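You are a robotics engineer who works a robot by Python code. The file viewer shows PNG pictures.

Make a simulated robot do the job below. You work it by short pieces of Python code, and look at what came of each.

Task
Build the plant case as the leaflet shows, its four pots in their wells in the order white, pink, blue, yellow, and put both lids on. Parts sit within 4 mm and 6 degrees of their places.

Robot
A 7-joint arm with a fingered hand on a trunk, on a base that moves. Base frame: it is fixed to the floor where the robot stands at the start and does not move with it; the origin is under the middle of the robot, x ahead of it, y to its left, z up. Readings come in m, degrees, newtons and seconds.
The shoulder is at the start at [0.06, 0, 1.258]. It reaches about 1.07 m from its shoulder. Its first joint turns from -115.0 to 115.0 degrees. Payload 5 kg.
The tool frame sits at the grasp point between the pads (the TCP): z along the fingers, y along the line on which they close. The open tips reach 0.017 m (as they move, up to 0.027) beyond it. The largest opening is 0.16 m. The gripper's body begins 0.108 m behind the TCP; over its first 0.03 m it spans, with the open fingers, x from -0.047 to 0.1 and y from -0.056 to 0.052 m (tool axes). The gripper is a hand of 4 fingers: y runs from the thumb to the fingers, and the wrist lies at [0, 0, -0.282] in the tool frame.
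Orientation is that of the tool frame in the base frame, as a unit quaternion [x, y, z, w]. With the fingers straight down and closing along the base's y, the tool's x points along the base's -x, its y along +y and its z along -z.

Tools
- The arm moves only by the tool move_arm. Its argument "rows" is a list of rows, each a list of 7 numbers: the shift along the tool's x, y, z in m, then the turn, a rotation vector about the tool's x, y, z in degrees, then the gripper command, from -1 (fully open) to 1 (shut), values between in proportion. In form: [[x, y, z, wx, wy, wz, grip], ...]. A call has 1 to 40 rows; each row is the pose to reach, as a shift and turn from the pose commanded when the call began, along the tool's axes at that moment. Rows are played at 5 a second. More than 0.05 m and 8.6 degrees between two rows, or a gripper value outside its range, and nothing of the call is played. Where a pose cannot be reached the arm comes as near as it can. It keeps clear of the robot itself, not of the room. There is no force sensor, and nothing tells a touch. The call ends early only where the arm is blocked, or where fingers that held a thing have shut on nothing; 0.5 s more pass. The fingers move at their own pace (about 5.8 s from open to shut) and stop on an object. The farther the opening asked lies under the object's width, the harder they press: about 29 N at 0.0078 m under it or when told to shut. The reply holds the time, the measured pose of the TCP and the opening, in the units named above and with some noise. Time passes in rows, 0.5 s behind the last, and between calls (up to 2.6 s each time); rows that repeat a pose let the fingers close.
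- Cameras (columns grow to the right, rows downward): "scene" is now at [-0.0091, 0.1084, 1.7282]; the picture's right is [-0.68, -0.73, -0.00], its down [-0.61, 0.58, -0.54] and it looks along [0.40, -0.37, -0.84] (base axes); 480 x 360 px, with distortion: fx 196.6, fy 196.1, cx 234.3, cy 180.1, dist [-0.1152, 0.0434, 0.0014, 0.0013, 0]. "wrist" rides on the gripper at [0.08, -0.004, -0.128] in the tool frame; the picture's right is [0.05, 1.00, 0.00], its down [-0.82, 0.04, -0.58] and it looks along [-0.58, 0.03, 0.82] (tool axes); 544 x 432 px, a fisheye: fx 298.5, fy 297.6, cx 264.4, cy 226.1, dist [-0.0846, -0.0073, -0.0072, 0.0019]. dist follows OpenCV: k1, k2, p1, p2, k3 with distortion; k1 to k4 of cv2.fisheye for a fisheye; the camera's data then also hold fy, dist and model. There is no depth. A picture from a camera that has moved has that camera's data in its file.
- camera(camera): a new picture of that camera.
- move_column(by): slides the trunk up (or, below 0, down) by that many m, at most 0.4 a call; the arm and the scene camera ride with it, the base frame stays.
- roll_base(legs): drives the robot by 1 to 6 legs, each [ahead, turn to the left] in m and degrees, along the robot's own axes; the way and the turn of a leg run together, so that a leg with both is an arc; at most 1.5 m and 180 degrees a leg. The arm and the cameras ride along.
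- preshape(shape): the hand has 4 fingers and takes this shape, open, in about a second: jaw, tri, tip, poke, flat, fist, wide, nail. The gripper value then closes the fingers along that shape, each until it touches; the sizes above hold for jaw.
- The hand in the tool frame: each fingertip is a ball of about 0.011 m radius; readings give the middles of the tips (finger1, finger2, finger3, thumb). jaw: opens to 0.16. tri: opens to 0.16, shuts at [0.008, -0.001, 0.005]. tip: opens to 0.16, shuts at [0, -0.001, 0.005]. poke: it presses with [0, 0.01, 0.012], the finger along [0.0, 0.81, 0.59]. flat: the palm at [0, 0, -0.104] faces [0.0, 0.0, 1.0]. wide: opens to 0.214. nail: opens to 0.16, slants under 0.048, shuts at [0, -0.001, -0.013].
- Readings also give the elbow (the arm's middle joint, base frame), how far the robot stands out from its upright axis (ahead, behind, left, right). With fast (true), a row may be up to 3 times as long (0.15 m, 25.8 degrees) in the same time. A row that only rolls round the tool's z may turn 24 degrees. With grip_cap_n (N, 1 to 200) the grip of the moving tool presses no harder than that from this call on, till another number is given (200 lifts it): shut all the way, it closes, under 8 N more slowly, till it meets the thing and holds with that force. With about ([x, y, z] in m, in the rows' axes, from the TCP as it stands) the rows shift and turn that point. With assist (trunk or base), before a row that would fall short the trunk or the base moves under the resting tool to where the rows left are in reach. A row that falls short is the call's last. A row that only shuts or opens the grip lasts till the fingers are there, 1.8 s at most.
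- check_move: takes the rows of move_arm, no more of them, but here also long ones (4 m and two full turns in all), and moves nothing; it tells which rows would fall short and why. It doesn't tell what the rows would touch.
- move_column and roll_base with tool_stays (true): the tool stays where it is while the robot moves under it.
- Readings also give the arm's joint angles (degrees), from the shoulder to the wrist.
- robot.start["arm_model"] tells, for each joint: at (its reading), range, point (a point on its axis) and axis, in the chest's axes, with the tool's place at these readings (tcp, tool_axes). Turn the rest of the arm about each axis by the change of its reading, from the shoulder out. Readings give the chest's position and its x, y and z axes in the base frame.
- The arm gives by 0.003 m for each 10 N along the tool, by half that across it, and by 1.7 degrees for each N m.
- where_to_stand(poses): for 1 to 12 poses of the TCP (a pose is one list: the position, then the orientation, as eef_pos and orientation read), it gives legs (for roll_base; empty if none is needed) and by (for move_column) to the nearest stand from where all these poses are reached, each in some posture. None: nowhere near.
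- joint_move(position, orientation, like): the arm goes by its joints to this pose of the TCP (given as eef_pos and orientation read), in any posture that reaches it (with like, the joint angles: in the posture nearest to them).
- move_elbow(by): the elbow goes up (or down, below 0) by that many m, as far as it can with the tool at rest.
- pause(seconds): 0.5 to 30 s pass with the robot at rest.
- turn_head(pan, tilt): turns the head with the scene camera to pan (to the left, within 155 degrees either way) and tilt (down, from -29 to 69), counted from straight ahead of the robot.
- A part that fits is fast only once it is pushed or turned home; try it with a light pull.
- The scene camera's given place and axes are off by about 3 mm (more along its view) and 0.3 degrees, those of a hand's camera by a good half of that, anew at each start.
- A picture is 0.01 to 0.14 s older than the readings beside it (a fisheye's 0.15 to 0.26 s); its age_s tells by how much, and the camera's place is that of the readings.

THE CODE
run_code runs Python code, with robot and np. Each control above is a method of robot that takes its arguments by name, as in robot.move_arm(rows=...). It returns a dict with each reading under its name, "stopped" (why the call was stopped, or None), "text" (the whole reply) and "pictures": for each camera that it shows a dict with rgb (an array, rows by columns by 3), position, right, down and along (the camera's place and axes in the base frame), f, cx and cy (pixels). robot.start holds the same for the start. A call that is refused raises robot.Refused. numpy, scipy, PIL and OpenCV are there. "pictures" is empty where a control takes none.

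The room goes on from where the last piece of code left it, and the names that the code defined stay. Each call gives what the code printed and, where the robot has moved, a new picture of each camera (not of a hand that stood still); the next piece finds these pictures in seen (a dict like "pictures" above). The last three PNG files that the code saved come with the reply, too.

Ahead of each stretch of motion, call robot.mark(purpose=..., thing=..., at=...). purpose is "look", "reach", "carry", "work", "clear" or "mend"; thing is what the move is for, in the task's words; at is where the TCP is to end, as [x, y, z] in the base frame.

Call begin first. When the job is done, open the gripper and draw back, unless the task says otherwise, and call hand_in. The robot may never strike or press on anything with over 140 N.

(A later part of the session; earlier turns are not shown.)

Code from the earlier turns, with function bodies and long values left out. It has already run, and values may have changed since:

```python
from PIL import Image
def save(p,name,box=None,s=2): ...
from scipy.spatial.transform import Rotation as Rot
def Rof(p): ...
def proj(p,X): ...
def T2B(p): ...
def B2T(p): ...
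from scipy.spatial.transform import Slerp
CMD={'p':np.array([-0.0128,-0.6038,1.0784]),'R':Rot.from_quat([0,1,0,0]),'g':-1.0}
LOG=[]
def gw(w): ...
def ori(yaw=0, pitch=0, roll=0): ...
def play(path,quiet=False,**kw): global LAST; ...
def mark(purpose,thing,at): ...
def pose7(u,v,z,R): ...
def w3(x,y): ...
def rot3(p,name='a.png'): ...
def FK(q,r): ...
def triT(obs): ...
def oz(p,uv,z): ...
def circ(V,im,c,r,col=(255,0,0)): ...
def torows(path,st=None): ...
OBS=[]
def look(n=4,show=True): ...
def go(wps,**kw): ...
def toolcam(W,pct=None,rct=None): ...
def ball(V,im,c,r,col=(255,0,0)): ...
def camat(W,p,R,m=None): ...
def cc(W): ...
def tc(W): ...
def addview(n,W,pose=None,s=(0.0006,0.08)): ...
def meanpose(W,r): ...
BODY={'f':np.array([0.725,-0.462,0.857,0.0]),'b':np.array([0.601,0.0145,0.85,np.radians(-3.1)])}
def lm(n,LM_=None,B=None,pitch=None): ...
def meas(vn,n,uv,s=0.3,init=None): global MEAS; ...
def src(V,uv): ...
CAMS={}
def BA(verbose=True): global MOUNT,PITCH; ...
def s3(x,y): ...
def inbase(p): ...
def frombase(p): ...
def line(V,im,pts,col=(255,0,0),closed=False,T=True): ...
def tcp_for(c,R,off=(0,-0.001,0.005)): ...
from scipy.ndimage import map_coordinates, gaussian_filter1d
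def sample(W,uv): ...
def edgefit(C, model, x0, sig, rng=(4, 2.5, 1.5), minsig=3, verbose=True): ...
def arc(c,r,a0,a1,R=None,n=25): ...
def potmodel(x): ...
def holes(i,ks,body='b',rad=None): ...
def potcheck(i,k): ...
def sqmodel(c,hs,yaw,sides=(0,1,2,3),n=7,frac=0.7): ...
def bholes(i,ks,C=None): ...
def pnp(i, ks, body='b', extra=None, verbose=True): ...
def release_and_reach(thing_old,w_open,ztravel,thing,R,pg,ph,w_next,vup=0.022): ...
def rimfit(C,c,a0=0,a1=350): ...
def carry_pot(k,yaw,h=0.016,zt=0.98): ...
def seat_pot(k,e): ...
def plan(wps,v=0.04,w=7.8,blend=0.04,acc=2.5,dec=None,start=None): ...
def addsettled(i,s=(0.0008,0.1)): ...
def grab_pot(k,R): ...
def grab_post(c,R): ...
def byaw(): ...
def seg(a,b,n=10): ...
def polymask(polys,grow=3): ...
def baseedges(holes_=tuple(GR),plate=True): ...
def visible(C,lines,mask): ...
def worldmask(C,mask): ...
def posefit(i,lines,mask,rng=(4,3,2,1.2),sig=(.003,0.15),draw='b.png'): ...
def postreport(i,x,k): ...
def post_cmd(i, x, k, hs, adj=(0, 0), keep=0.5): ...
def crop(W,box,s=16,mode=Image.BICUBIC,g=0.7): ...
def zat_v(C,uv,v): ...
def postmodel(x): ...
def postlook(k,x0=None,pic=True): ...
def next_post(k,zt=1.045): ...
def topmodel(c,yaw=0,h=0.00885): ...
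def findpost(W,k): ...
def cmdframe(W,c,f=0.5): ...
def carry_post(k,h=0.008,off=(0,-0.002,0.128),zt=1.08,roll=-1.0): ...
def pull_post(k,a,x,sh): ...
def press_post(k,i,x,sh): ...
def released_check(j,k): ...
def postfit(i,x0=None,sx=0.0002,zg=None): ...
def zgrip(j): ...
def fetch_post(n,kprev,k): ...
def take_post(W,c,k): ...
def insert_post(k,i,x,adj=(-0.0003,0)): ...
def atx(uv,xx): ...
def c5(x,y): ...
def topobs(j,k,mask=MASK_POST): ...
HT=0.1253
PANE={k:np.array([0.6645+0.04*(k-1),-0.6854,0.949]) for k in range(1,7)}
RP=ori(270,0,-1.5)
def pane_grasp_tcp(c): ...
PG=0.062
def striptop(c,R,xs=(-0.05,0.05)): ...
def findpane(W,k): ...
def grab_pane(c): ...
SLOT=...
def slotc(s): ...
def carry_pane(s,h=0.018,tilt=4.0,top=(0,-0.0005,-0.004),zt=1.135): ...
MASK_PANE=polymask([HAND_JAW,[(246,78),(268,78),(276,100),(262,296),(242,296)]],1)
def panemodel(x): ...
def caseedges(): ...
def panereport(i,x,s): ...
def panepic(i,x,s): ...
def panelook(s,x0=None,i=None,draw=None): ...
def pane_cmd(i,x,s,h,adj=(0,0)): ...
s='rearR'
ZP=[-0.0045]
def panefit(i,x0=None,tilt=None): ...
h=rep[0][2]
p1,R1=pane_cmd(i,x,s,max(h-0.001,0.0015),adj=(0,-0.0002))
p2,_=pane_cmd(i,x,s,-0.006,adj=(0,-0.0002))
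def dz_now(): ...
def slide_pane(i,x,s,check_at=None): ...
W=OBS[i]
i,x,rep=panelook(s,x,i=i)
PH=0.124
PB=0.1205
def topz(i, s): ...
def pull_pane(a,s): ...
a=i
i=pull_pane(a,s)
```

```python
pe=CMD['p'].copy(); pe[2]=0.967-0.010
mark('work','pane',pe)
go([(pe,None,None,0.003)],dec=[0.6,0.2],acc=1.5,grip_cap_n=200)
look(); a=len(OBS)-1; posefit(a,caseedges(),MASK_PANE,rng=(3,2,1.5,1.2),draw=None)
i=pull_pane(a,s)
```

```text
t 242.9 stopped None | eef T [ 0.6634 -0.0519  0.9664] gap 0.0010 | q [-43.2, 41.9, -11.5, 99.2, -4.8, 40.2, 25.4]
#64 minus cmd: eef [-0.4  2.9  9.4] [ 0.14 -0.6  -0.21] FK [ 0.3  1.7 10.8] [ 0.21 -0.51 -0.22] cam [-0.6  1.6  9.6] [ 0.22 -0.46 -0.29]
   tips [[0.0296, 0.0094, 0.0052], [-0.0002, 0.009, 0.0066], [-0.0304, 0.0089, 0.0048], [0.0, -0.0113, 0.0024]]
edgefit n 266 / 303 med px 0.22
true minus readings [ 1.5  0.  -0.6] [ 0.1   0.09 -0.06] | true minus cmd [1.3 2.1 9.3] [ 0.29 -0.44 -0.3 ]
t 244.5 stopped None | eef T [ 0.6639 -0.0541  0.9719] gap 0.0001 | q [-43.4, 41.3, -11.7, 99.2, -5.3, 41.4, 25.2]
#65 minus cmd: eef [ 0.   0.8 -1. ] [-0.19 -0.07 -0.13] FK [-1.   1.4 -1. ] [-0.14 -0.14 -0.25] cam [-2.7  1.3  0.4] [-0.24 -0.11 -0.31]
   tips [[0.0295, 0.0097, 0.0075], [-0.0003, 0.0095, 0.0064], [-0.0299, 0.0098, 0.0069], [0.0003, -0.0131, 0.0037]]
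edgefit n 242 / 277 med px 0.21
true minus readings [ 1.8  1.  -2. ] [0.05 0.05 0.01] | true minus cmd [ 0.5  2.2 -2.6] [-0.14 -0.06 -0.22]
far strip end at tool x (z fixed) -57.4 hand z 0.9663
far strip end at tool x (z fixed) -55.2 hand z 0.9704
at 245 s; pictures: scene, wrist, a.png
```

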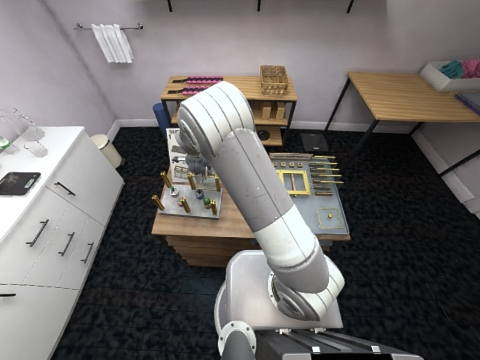

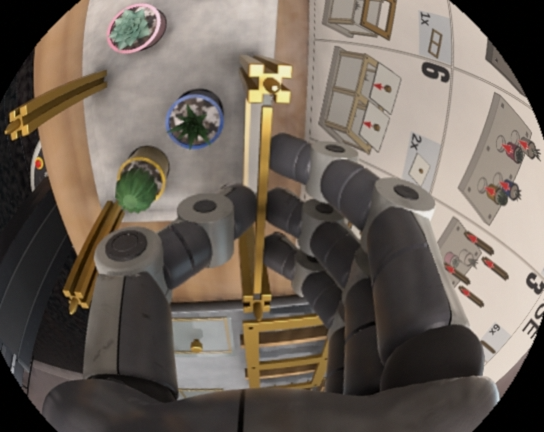

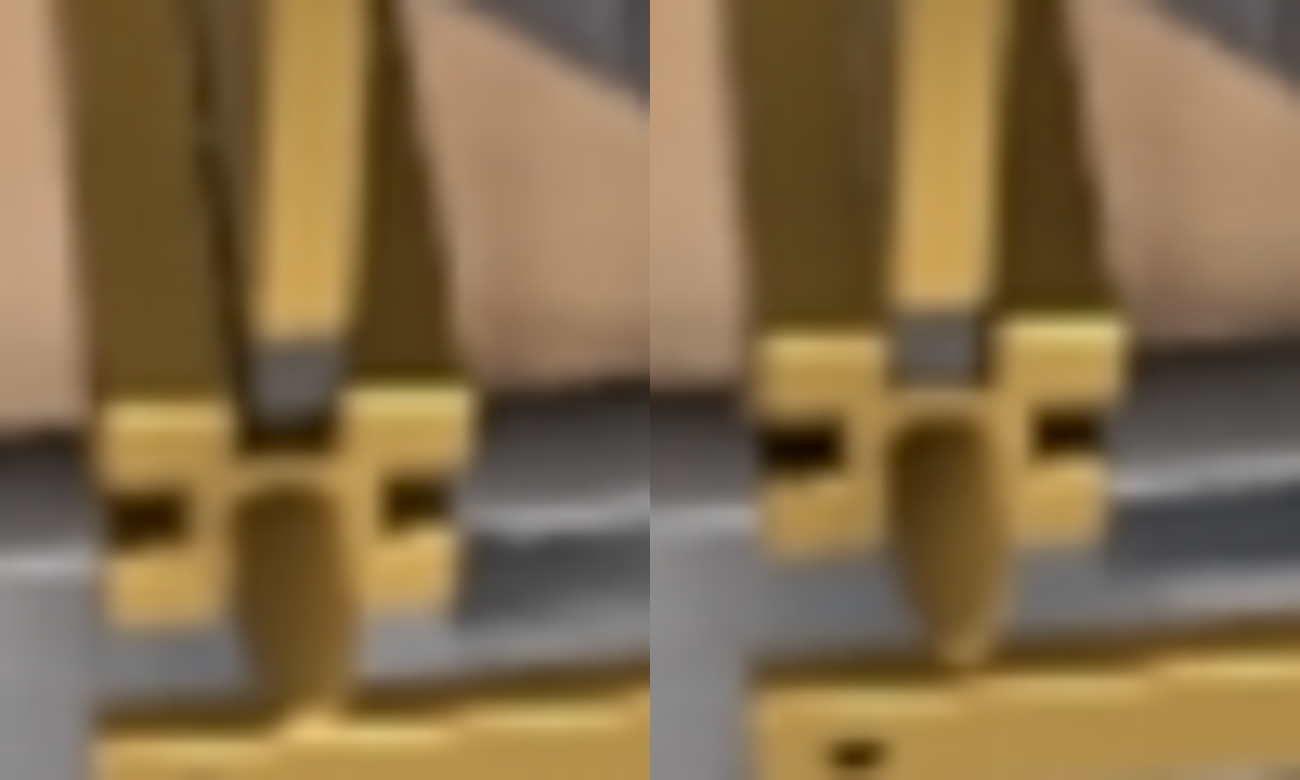

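```python
pe=CMD['p'].copy(); pe[2]=0.9645
mark('carry','pane',pe)
go([(pe,None,None,0.003)],dec=[0.5],acc=1.0,quiet=True)
def next_pane(k,zt=1.03):
    pg=pane_grasp_tcp(PANE[k]); ph=pg+[0,0,0.04]; p0=CMD['p'].copy()
    mark('clear','pane',np.r_[p0[:2],zt])
    play([(p0,CMD['R'],gw(0.018))],grip_cap_n=200,quiet=True); Wr=look(show=False)
    mark('reach','pane',pg)
    go([(np.r_[p0[:2],zt],None,None,0.02),(np.r_[ph[:2],zt],RP,gw(0.0125),0.046),(ph,RP,None,0.014)],blend=[0.025,0.02])
    return Wr,look()
def fetch_pane(k,s):
    Wr,W=next_pane(k); save(Wr,'c.png',(200,40,340,340),3); c=findpane(W,k)
    assert np.abs(c-PANE[k]).max()<0.003
    W=grab_pane(cmdframe(W,c,0.3)); ZP[0]=meanpose(W,W['r'])[0][2]-0.951; print('ZP',ZP)
    tips=np.array(LAST['fingertips']); assert tips[:3,1].max()<0.012
    carry_pane(s,h=0.015,tilt=5.7,top=(-0.0003,-0.0001,ZP[0]))
    return panelook(s,i=len(OBS)-1)
def carry_pane(s,h=0.018,tilt=4.0,top=(0,-0.0005,-0.004),zt=1.135):
    R=ori(SLOT[s][2]+byaw(),0,-tilt); pe=tcp_for(slotc(s)+[0,-0.001,HT+h+PH+0.001],R,top); p0=CMD['p'].copy(); t0=B2T(p0); te=B2T(pe)
    mark('carry','pane',pe-[0,0,h+HT])
    R1=ori(270,0,-tilt); sl=Slerp([0,1],Rot.concatenate([R1,R]))
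    mid=np.array([min((t0[0]+te[0])/2,0.72),(t0[1]+te[1])/2,zt])
    go([(p0+[0,0,0.022],None,None,0.008),(p0+[0,0,0.17],R1,None,0.025),(T2B(mid),sl(0.5),None,0.036),(np.r_[pe[:2],zt],R,None,0.036),(pe,R,None,0.008)],blend=[0,0.03,0.1,0.012],dec=[0.7,0.45,0.25,0.1,0.02])
    return look()
s='rearL'; i,x,rep=fetch_pane(5,s)
```

```text
t 252.4 stopped None | eef T [ 0.8231 -0.6853  0.9854] gap 0.0113 | q [22.3, 57.7, -9.0, 63.4, -9.3, 68.3, -48.7]
#67 minus cmd: eef [-0.3  0.7  0.4] [-0.32  0.05 -0.09] FK [0.7 1.1 1. ] [-0.22  0.08  0.02] cam [-1.8 -0.2  0.6] [-0.29  0.09 -0.09]
   tips [[0.0298, 0.0172, 0.0064], [0.0002, 0.0171, 0.0064], [-0.0299, 0.0172, 0.0064], [-0.0001, -0.0192, 0.0038]]
edgefit n 50 / 76 med px 0.29
pane 5 [ 0.8222 -0.685   0.949 ] yaw 0.89
t 254.9 stopped None | eef T [ 0.8239 -0.6841  0.9457] gap 0.0001 | q [21.8, 61.1, -9.9, 63.3, -6.4, 64.4, -48.2]
#68 minus cmd: eef [0.7 1.1 0.7] [-0.23 -0.02 -0.09] FK [1.  1.8 1.8] [-0.26 -0.01 -0.07] cam [-1.5 -0.6  1.5] [-0.24  0.03 -0.21]
   tips [[0.0297, 0.0098, 0.0063], [0.0003, 0.0103, 0.0063], [-0.0293, 0.0107, 0.0055], [-0.0003, -0.0125, 0.0039]]
ZP [np.float64(-0.004671691862647931)]
t 262.8 stopped None | eef T [0.6704 0.081  1.1075] gap 0.0002 | q [-46.0, 41.9, -4.6, 73.6, -21.2, 71.3, 28.6]
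#69 minus cmd: eef [-1.3  1.1 -2.4] [ 0.01 -0.25  0.36] FK [-0.3  1.6 -2.4] [-0.03 -0.18  0.15] cam [-2.3  0.2 -2.4] [ 0.02 -0.17  0.16]
   tips [[0.0302, 0.009, 0.006], [0.0003, 0.0103, 0.0063], [-0.0293, 0.0107, 0.0055], [-0.0001, -0.0113, 0.0044]]
pane top [-1.54  0.12 -4.69] rot [ 5.03 -0.07 -0.51]
edgefit n 282 / 302 med px 0.32
true minus readings [1.1 2.  0.7] [-0.18 -0.01  0.06] | true minus cmd [-0.2  3.  -1.7] [-0.18 -0.21  0.28]
slot axes (along,across,up) mm: near [ 0.2  1.  14.1] far [ 0.2  2.7 14.6] top [  0.7  -0.1 138.3] rot [-0.89 -0.26 -0.78]
at 263 s; pictures: scene, wrist, c.png, a.png
```

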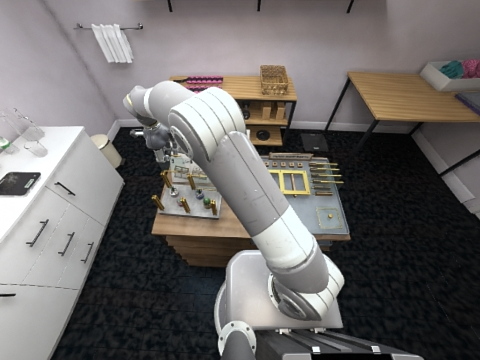

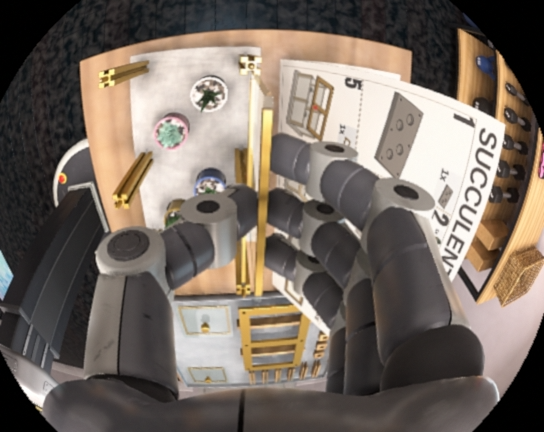

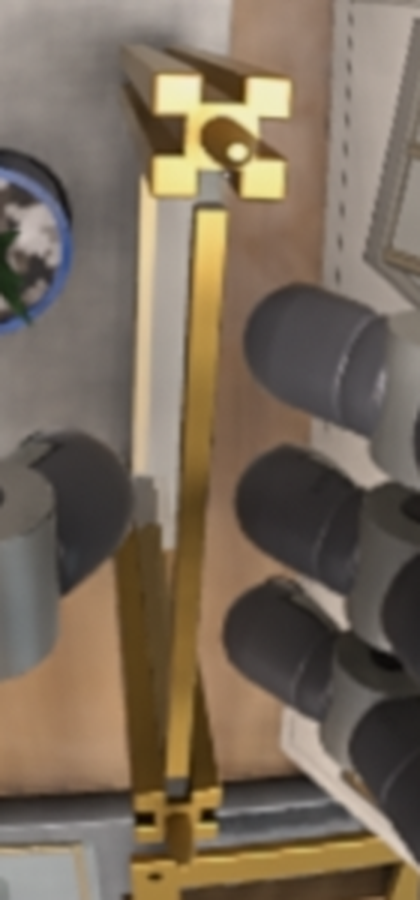

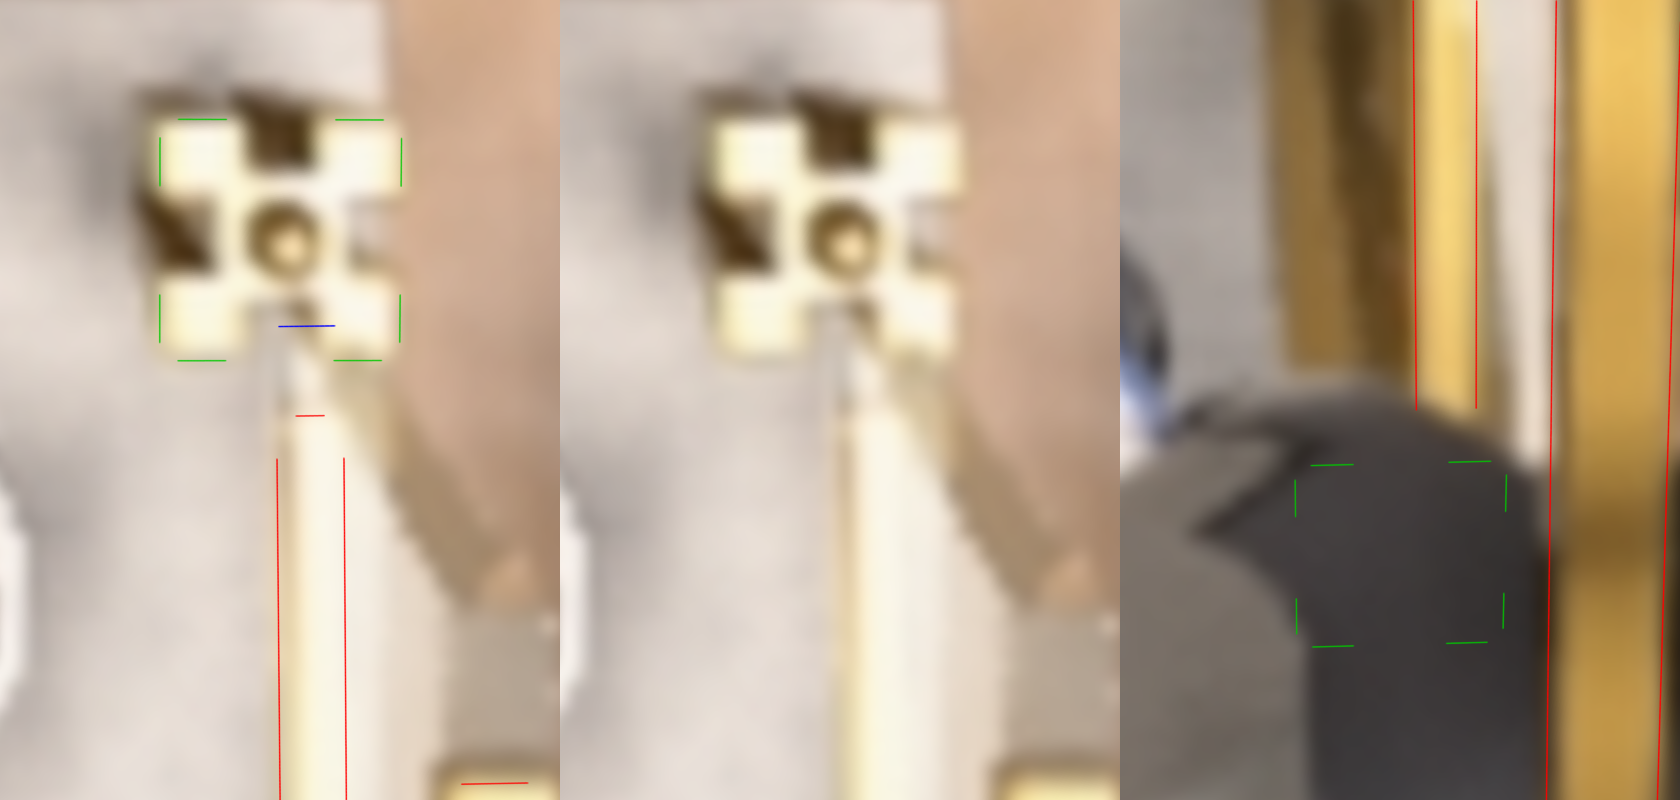

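```python
def near_pane(i,x,s,adj=(-0.0003,-0.0002)):
    p1,R1=pane_cmd(i,x,s,0.009,adj); p2,_=pane_cmd(i,x,s,0.0035,adj)
    go([(p1,R1,None,0.0025),(p2,R1,None,0.0025)],blend=0,dec=[0.6,0.25,0.05],acc=1.5)
    return panelook(s,x)
i,x,rep=near_pane(i,x,s)
```

```text
t 264.3 stopped None | eef T [0.6724 0.0799 1.0979] gap 0.0002 | q [-45.6, 43.0, -4.5, 73.1, -20.6, 71.6, 28.8]
#70 minus cmd: eef [ 0.9  1.1 -1.1] [-0.41  0.    0.08] FK [-0.1  1.6 -1.6] [-0.44 -0.02  0.01] cam [-0.8  0.8 -0.7] [-0.32 -0.   -0.06]
   tips [[0.0302, 0.009, 0.006], [0.0003, 0.0103, 0.0063], [-0.0293, 0.0107, 0.0055], [-0.0001, -0.0113, 0.0044]]
pane top [-1.53  0.07 -4.68] rot [ 4.66  0.31 -0.76]
edgefit n 251 / 289 med px 0.22
true minus readings [-0.1 -0.9 -0.7] [ 0.07 -0.18 -0.13] | true minus cmd [-0.1  0.2 -1.8] [-0.32 -0.19 -0.11]
slot axes (along,across,up) mm: near [-2.6  0.9  3.6] far [-2.6  0.6  3.2] top [ -3.   -0.  127.4] rot [-0.36  0.21  0.12]
at 264 s; pictures: scene, wrist, a.png
```

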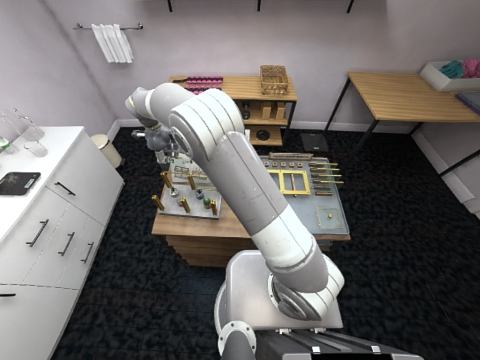

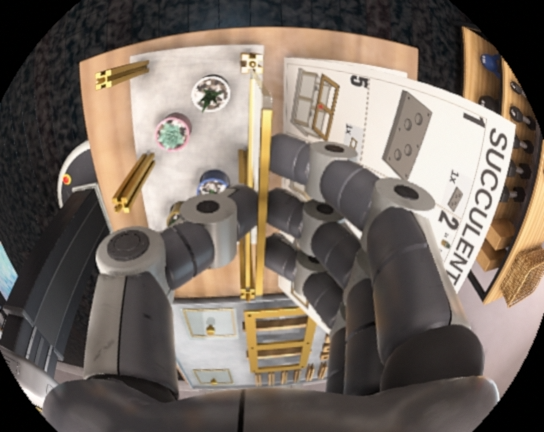

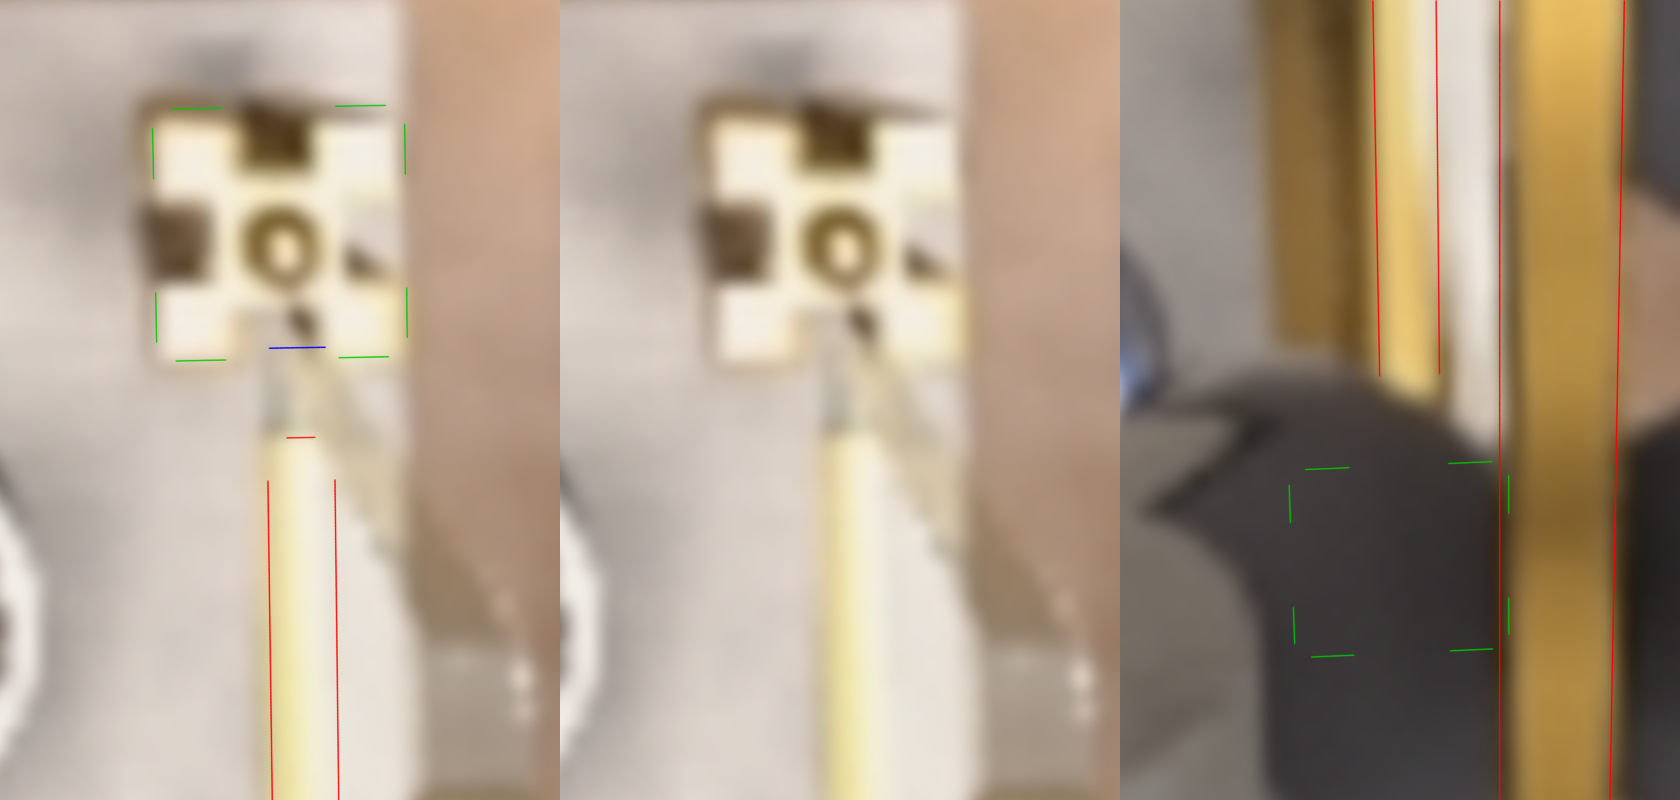

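```python
def hold(t=0.6):
    global LAST
    LAST=robot.pause(seconds=t); LOG.append(LAST)
print([ (r['t'],r['chest position'],r['chest axes'][0]) for r in LOG[-3:]])
hold(0.8); print(LAST['chest position'],LAST['chest axes'])
i,x,rep=panelook(s,x)
```

```text
[(254.9, [-0.0193, -0.4038, 1.2607], [0.9528, -0.3035, -0.0002]), (262.8, [-0.0196, -0.4043, 1.259], [0.9528, -0.3035, -0.0001]), (264.3, [-0.0196, -0.4043, 1.259], [0.9528, -0.3035, -0.0001])]
[-0.0196, -0.4043, 1.259] [[0.9528, -0.3035, -0.0001], [0.3035, 0.9528, -0.0003], [0.0002, 0.0002, 1.0]]
#71 minus cmd: eef [ 0.1  1.  -1.9] [-0.41  0.    0.08] FK [ 0.9  1.1 -1. ] [-0.31 -0.11 -0.03] cam [-1.3 -0.3 -0.8] [-0.4  -0.01 -0.08]
   tips [[0.0302, 0.009, 0.006], [0.0003, 0.0103, 0.0063], [-0.0293, 0.0107, 0.0055], [-0.0001, -0.0113, 0.0044]]
pane top [-1.5   0.05 -4.69] rot [ 4.66  0.3  -0.72]
edgefit n 270 / 289 med px 0.21
true minus readings [ 0.9 -0.4 -0.9] [-0.01 -0.1  -0.06] | true minus cmd [ 0.8  0.2 -2.2] [-0.38 -0.14 -0.07]
slot axes (along,across,up) mm: near [-2.6  1.6  3.2] far [-2.6  1.4  2.9] top [ -3.    0.8 127. ] rot [-0.31  0.15  0.11]
at 265 s; pictures: scene, wrist, a.png
```

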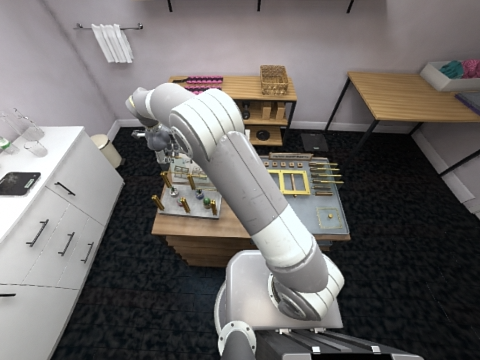

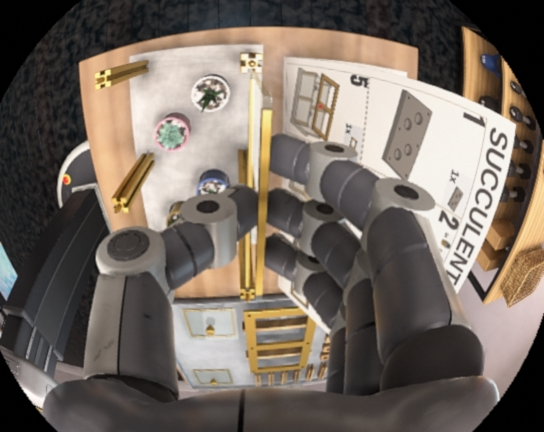

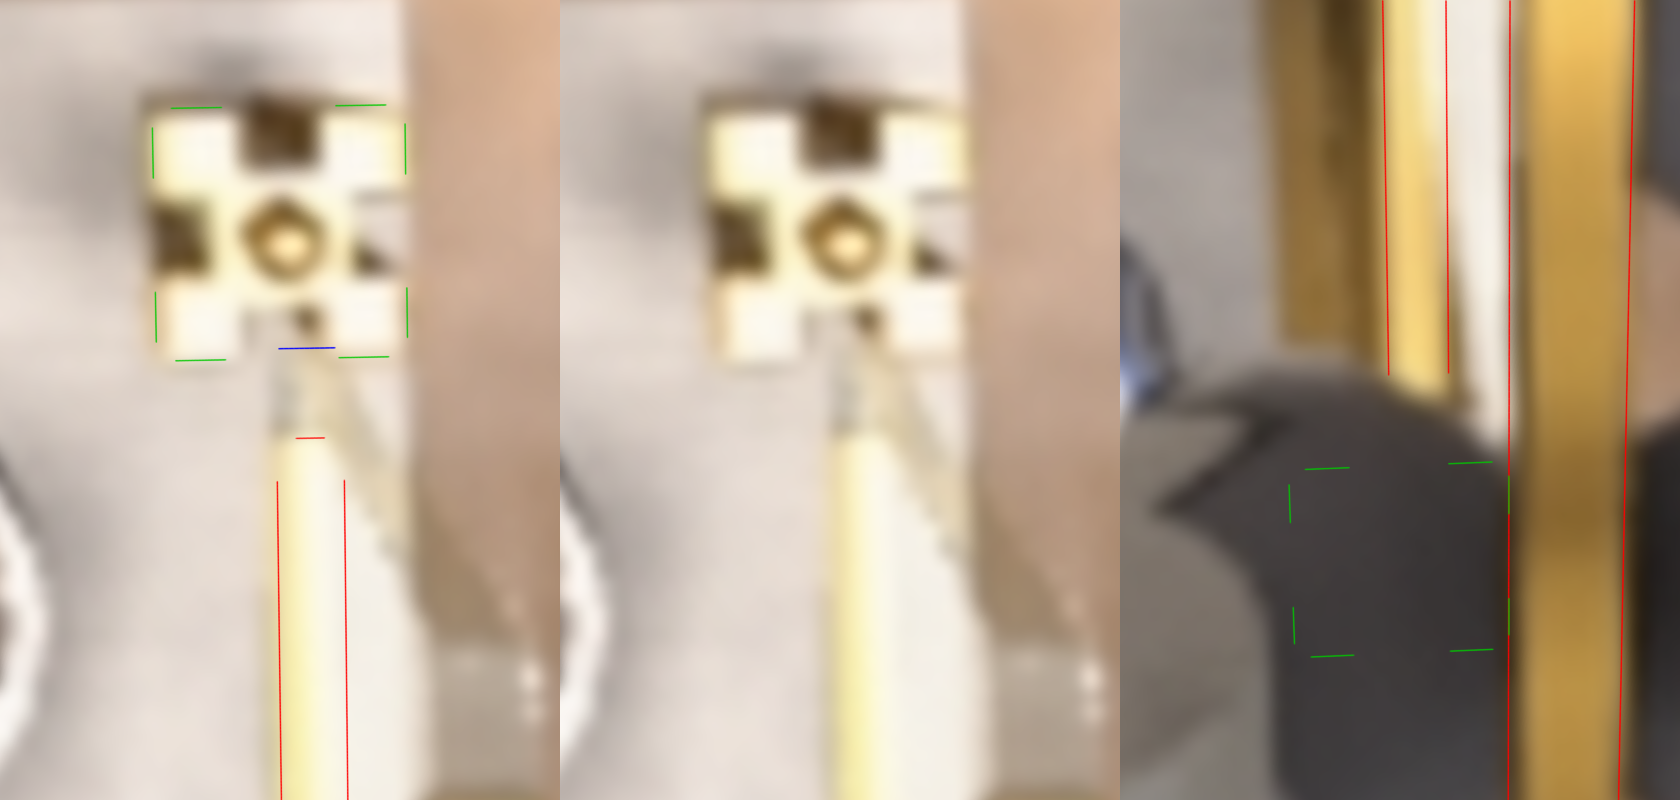

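```python
def trim_pane(i,x,s,adj=(-0.0004,0.0),h=0.002):
    n,fa,t=panereport(i,x,s); Rs=ori(SLOT[s][2]+byaw()); m=(n+fa)/2
    p1=CMD['p']+Rs.apply([adj[0]-m[0],adj[1]-m[1],0])+[0,0,min(0,h-m[2])]
    yaw=(n[1]-fa[1])/(2*PG); R1=Rot.from_euler('z',yaw if abs(yaw)>0.004 else 0)*CMD['R']
    go([(p1,R1,None,0.002)],dec=[0.5,0.1,0.02],acc=1.0)
    return panelook(s,x)
i,x,rep=trim_pane(i,x,s,(-0.0005,0.0002))
```

```text
slot axes (along,across,up) mm: near [-2.6  1.6  3.2] far [-2.6  1.4  2.9] top [ -3.    0.8 127. ] rot [-0.31  0.15  0.11]
t 266.0 stopped None | eef T [0.6704 0.0819 1.0959] gap 0.0002 | q [-45.7, 43.2, -4.5, 73.0, -20.6, 71.5, 29.0]
#72 minus cmd: eef [ 0.1  0.8 -2.1] [-0.41  0.    0.08] FK [ 0.7  0.7 -2.2] [-0.47 -0.04 -0.03] cam [-0.4 -0.5 -0.1] [-0.39 -0.06 -0.1 ]
   tips [[0.0302, 0.009, 0.006], [0.0003, 0.0103, 0.0063], [-0.0293, 0.0107, 0.0055], [-0.0001, -0.0113, 0.0044]]
pane top [-1.52  0.08 -4.68] rot [ 4.81  0.33 -0.84]
edgefit n 278 / 299 med px 0.30
true minus readings [ 1.  -0.1 -0.3] [ 0.   -0.09 -0.06] | true minus cmd [ 1.2  0.2 -1.8] [-0.42 -0.12 -0.08]
slot axes (along,across,up) mm: near [-0.5  0.3  2.5] far [-0.5  0.3  2.2] top [ -0.8   0.  126.4] rot [-0.14  0.13  0.01]
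at 266 s; pictures: scene, wrist, a.png
```

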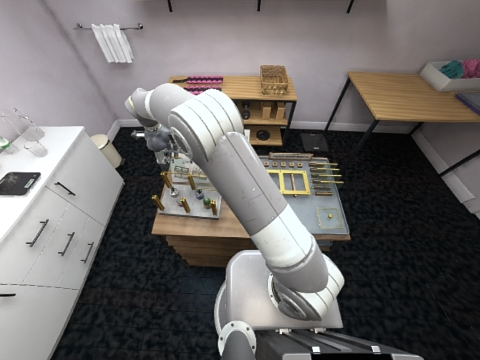

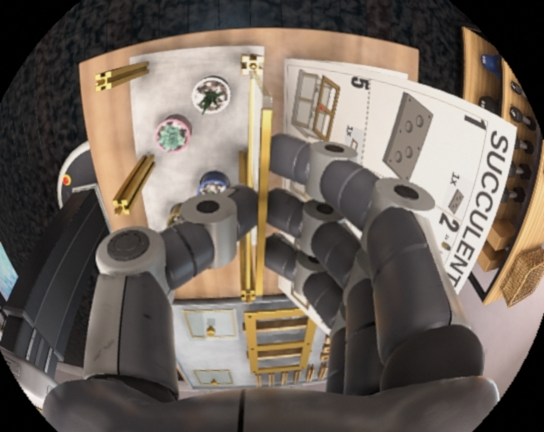

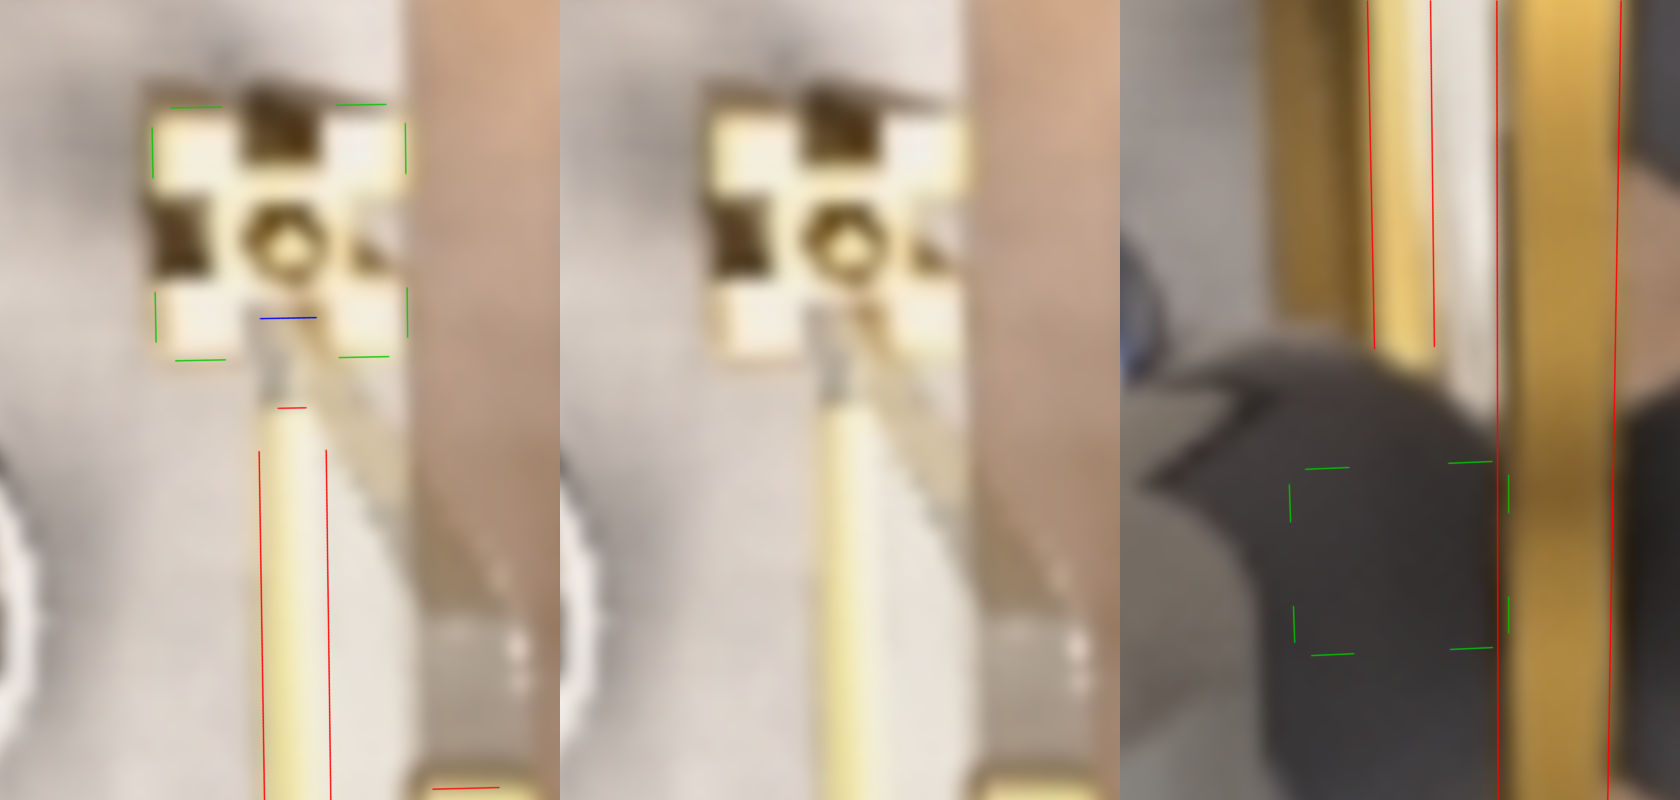

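```python
def feed_pane(i,x,s,adj=None):
    n,fa,t=panereport(i,x,s); m=(n+fa)/2; d0=dz_now(); p0=CMD['p'].copy(); Rs=ori(SLOT[s][2]+byaw()); wps=[]
    if adj is not None:
        p0=p0+Rs.apply([adj[0]-m[0],adj[1]-m[1],0]); wps=[(p0-[0,0,max(0,m[2]-0.002)],None,None,0.0012)]
    go(wps+[(p0-[0,0,m[2]+0.008],None,None,0.0025)],dec=[0.6],acc=1.5,blend=0)
    i,x,rep=panelook(s,x); print('dz',d0,dz_now())
    assert dz_now()<0.002 and max(rep[0][2],rep[1][2])<-0.004,'not in'
    i=slide_pane(i,x,s); W=OBS[i]; save(W,'b.png',(200,40,340,340),3)
    posefit(i,caseedges(),MASK_PANE,rng=(3,2,1.5,1.2),draw=None); print('top under post tops (mm)',(OBS[i]['true'][0][2]-ZP[0]-BODY['b'][2]-HT)*1000)
    return i,x
i,x=feed_pane(i,x,s)
```

```text
slot axes (along,across,up) mm: near [-0.5  0.3  2.5] far [-0.5  0.3  2.2] top [ -0.8   0.  126.4] rot [-0.14  0.13  0.01]
t 267.5 stopped None | eef T [0.671  0.0814 1.085 ] gap 0.0004 | q [-45.7, 44.1, -4.4, 73.0, -20.3, 70.4, 29.4]
#73 minus cmd: eef [ 0.7  0.3 -2.6] [-0.41  0.    0.08] FK [ 1.3  2.1 -2.1] [-0.48 -0.07  0.11] cam [ 0.  -0.2 -2.5] [-0.46 -0.04 -0.09]
   tips [[0.0302, 0.009, 0.006], [0.0003, 0.0103, 0.0063], [-0.0293, 0.0107, 0.0055], [-0.0009, -0.0109, 0.0029]]
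pane top [-1.55  0.31 -4.67] rot [ 5.33 -0.02 -1.35]
edgefit n 289 / 309 med px 0.32
true minus readings [ 1.   1.5 -0.4] [-0.05  0.06 -0.05] | true minus cmd [ 1.7  2.2 -2.9] [-0.5   0.02 -0.01]
slot axes (along,across,up) mm: near [ 0.5 -1.1 -9.4] far [ 0.5  0.1 -8.7] top [  1.2   0.6 114.9] rot [ 0.52 -0.32 -0.56]
dz -0.002152246126084778 -0.0023688277876317
slot axes (along,across,up) mm: near [ 0.5 -1.1 -9.4] far [ 0.5  0.1 -8.7] top [  1.2   0.6 114.9] rot [ 0.52 -0.32 -0.56]
t 270.6 stopped None | eef T [0.6702 0.0833 0.9676] gap 0.0000 | q [-45.2, 52.6, -3.6, 76.2, -15.9, 56.0, 34.8]
#74 minus cmd: eef [-0.1  2.8  0.2] [-0.22 -0.14 -0.1 ] FK [-0.1  1.6 -0.3] [-0.17 -0.06 -0.03] cam [-0.1  0.7 -0.3] [-0.11 -0.09 -0.05]
   tips [[0.0302, 0.009, 0.006], [0.0003, 0.0103, 0.0063], [-0.0293, 0.0107, 0.0055], [-0.0009, -0.0109, 0.0029]]
edgefit n 301 / 352 med px 0.20
true minus readings [ 0.5  0.5 -0.4] [-0.2  -0.03  0.13] | true minus cmd [ 0.4  2.2 -0.6] [-0.36 -0.12  0.07]
top under post tops (mm) -3.022933189315263
at 271 s; pictures: scene, wrist, a.png, b.png
```

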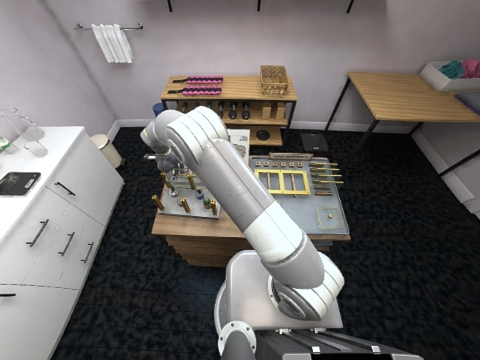

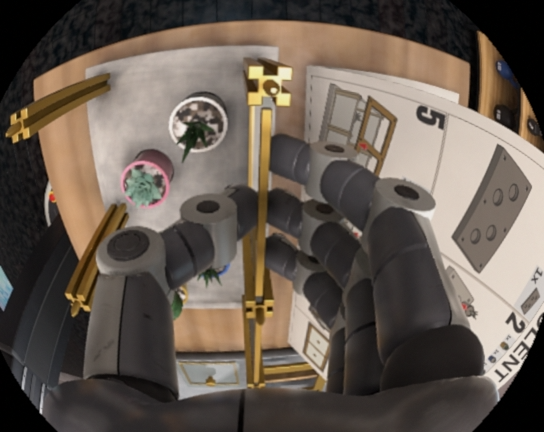

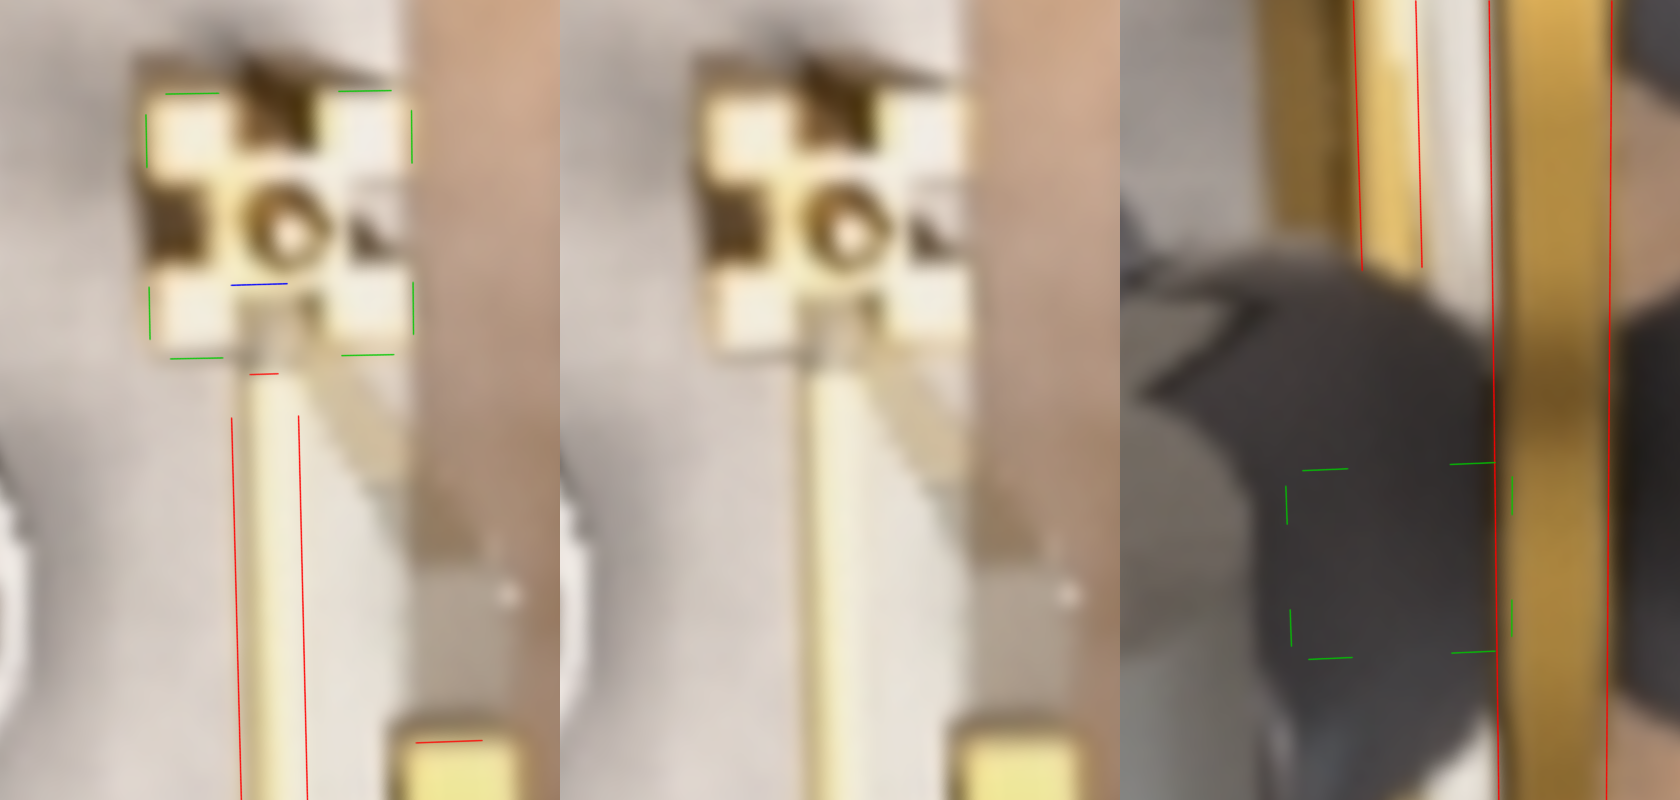

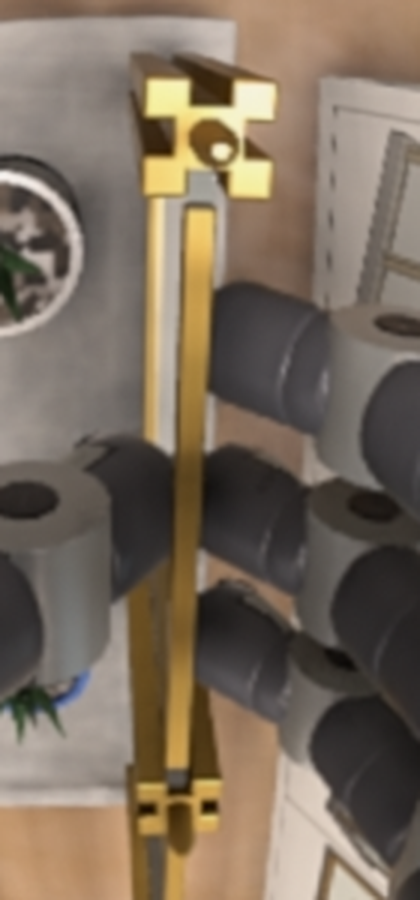

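```python
s='frontL'; i,x,rep=fetch_pane(4,s)
```

```text
t 277.7 stopped None | eef T [ 0.7829 -0.6866  0.985 ] gap 0.0133 | q [26.7, 51.9, -3.2, 74.3, -12.7, 61.5, -45.7]
#76 minus cmd: eef [-0.5 -0.6 -0. ] [-0.1   0.17  0.16] FK [-0.   0.2  0.2] [-0.11  0.06  0.18] cam [-1.  -1.4  1.2] [-0.15  0.15  0.18]
   tips [[0.0303, 0.017, 0.0054], [-0.0001, 0.0178, 0.0058], [-0.0301, 0.017, 0.0058], [-0.0002, -0.0181, 0.0041]]
edgefit n 59 / 76 med px 0.23
pane 4 [ 0.7836 -0.6859  0.949 ] yaw 0.49
t 280.6 stopped None | eef T [ 0.7851 -0.6855  0.9457] gap 0.0006 | q [26.8, 55.5, -2.9, 73.8, -11.5, 57.7, -44.4]
#77 minus cmd: eef [0.6 0.3 0.7] [-0.07  0.01  0.16] FK [0.6 0.4 1. ] [-0.11  0.    0.09] cam [-0.9 -0.6  2.2] [-0.28  0.15  0.07]
   tips [[0.0296, 0.0091, 0.0062], [-0.0001, 0.0092, 0.0056], [-0.0299, 0.009, 0.0062], [0.0006, -0.0121, 0.0031]]
ZP [np.float64(-0.004691838156807737)]
t 288.9 stopped None | eef T [0.5367 0.0888 1.1088] gap 0.0006 | q [-44.4, 31.0, 11.6, 92.9, -30.7, 63.9, 49.6]
#78 minus cmd: eef [-0.5  1.6 -1.1] [-0.18  0.05  0.03] FK [ 0.6  1.8 -2.1] [-0.15  0.07  0.02] cam [-1.2  1.9 -1.5] [-0.13  0.12 -0.11]
   tips [[0.0296, 0.0091, 0.0062], [-0.0001, 0.0092, 0.0056], [-0.0299, 0.009, 0.0062], [0.0006, -0.0121, 0.0031]]
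pane top [ 0.13 -0.58 -4.73] rot [ 5.36 -0.08  0.15]
edgefit n 216 / 241 med px 0.21
true minus readings [-0.5  0.1 -0.1] [-0.09 -0.42 -0.03] | true minus cmd [-0.9  1.8 -1.6] [-0.24 -0.34 -0.05]
slot axes (along,across,up) mm: near [ 0.6  0.3 14.1] far [ 0.6 -0.2 14.7] top [  1.2  -1.4 138.4] rot [-0.69 -0.3   0.21]
at 289 s; pictures: scene, wrist, c.png, a.png
```

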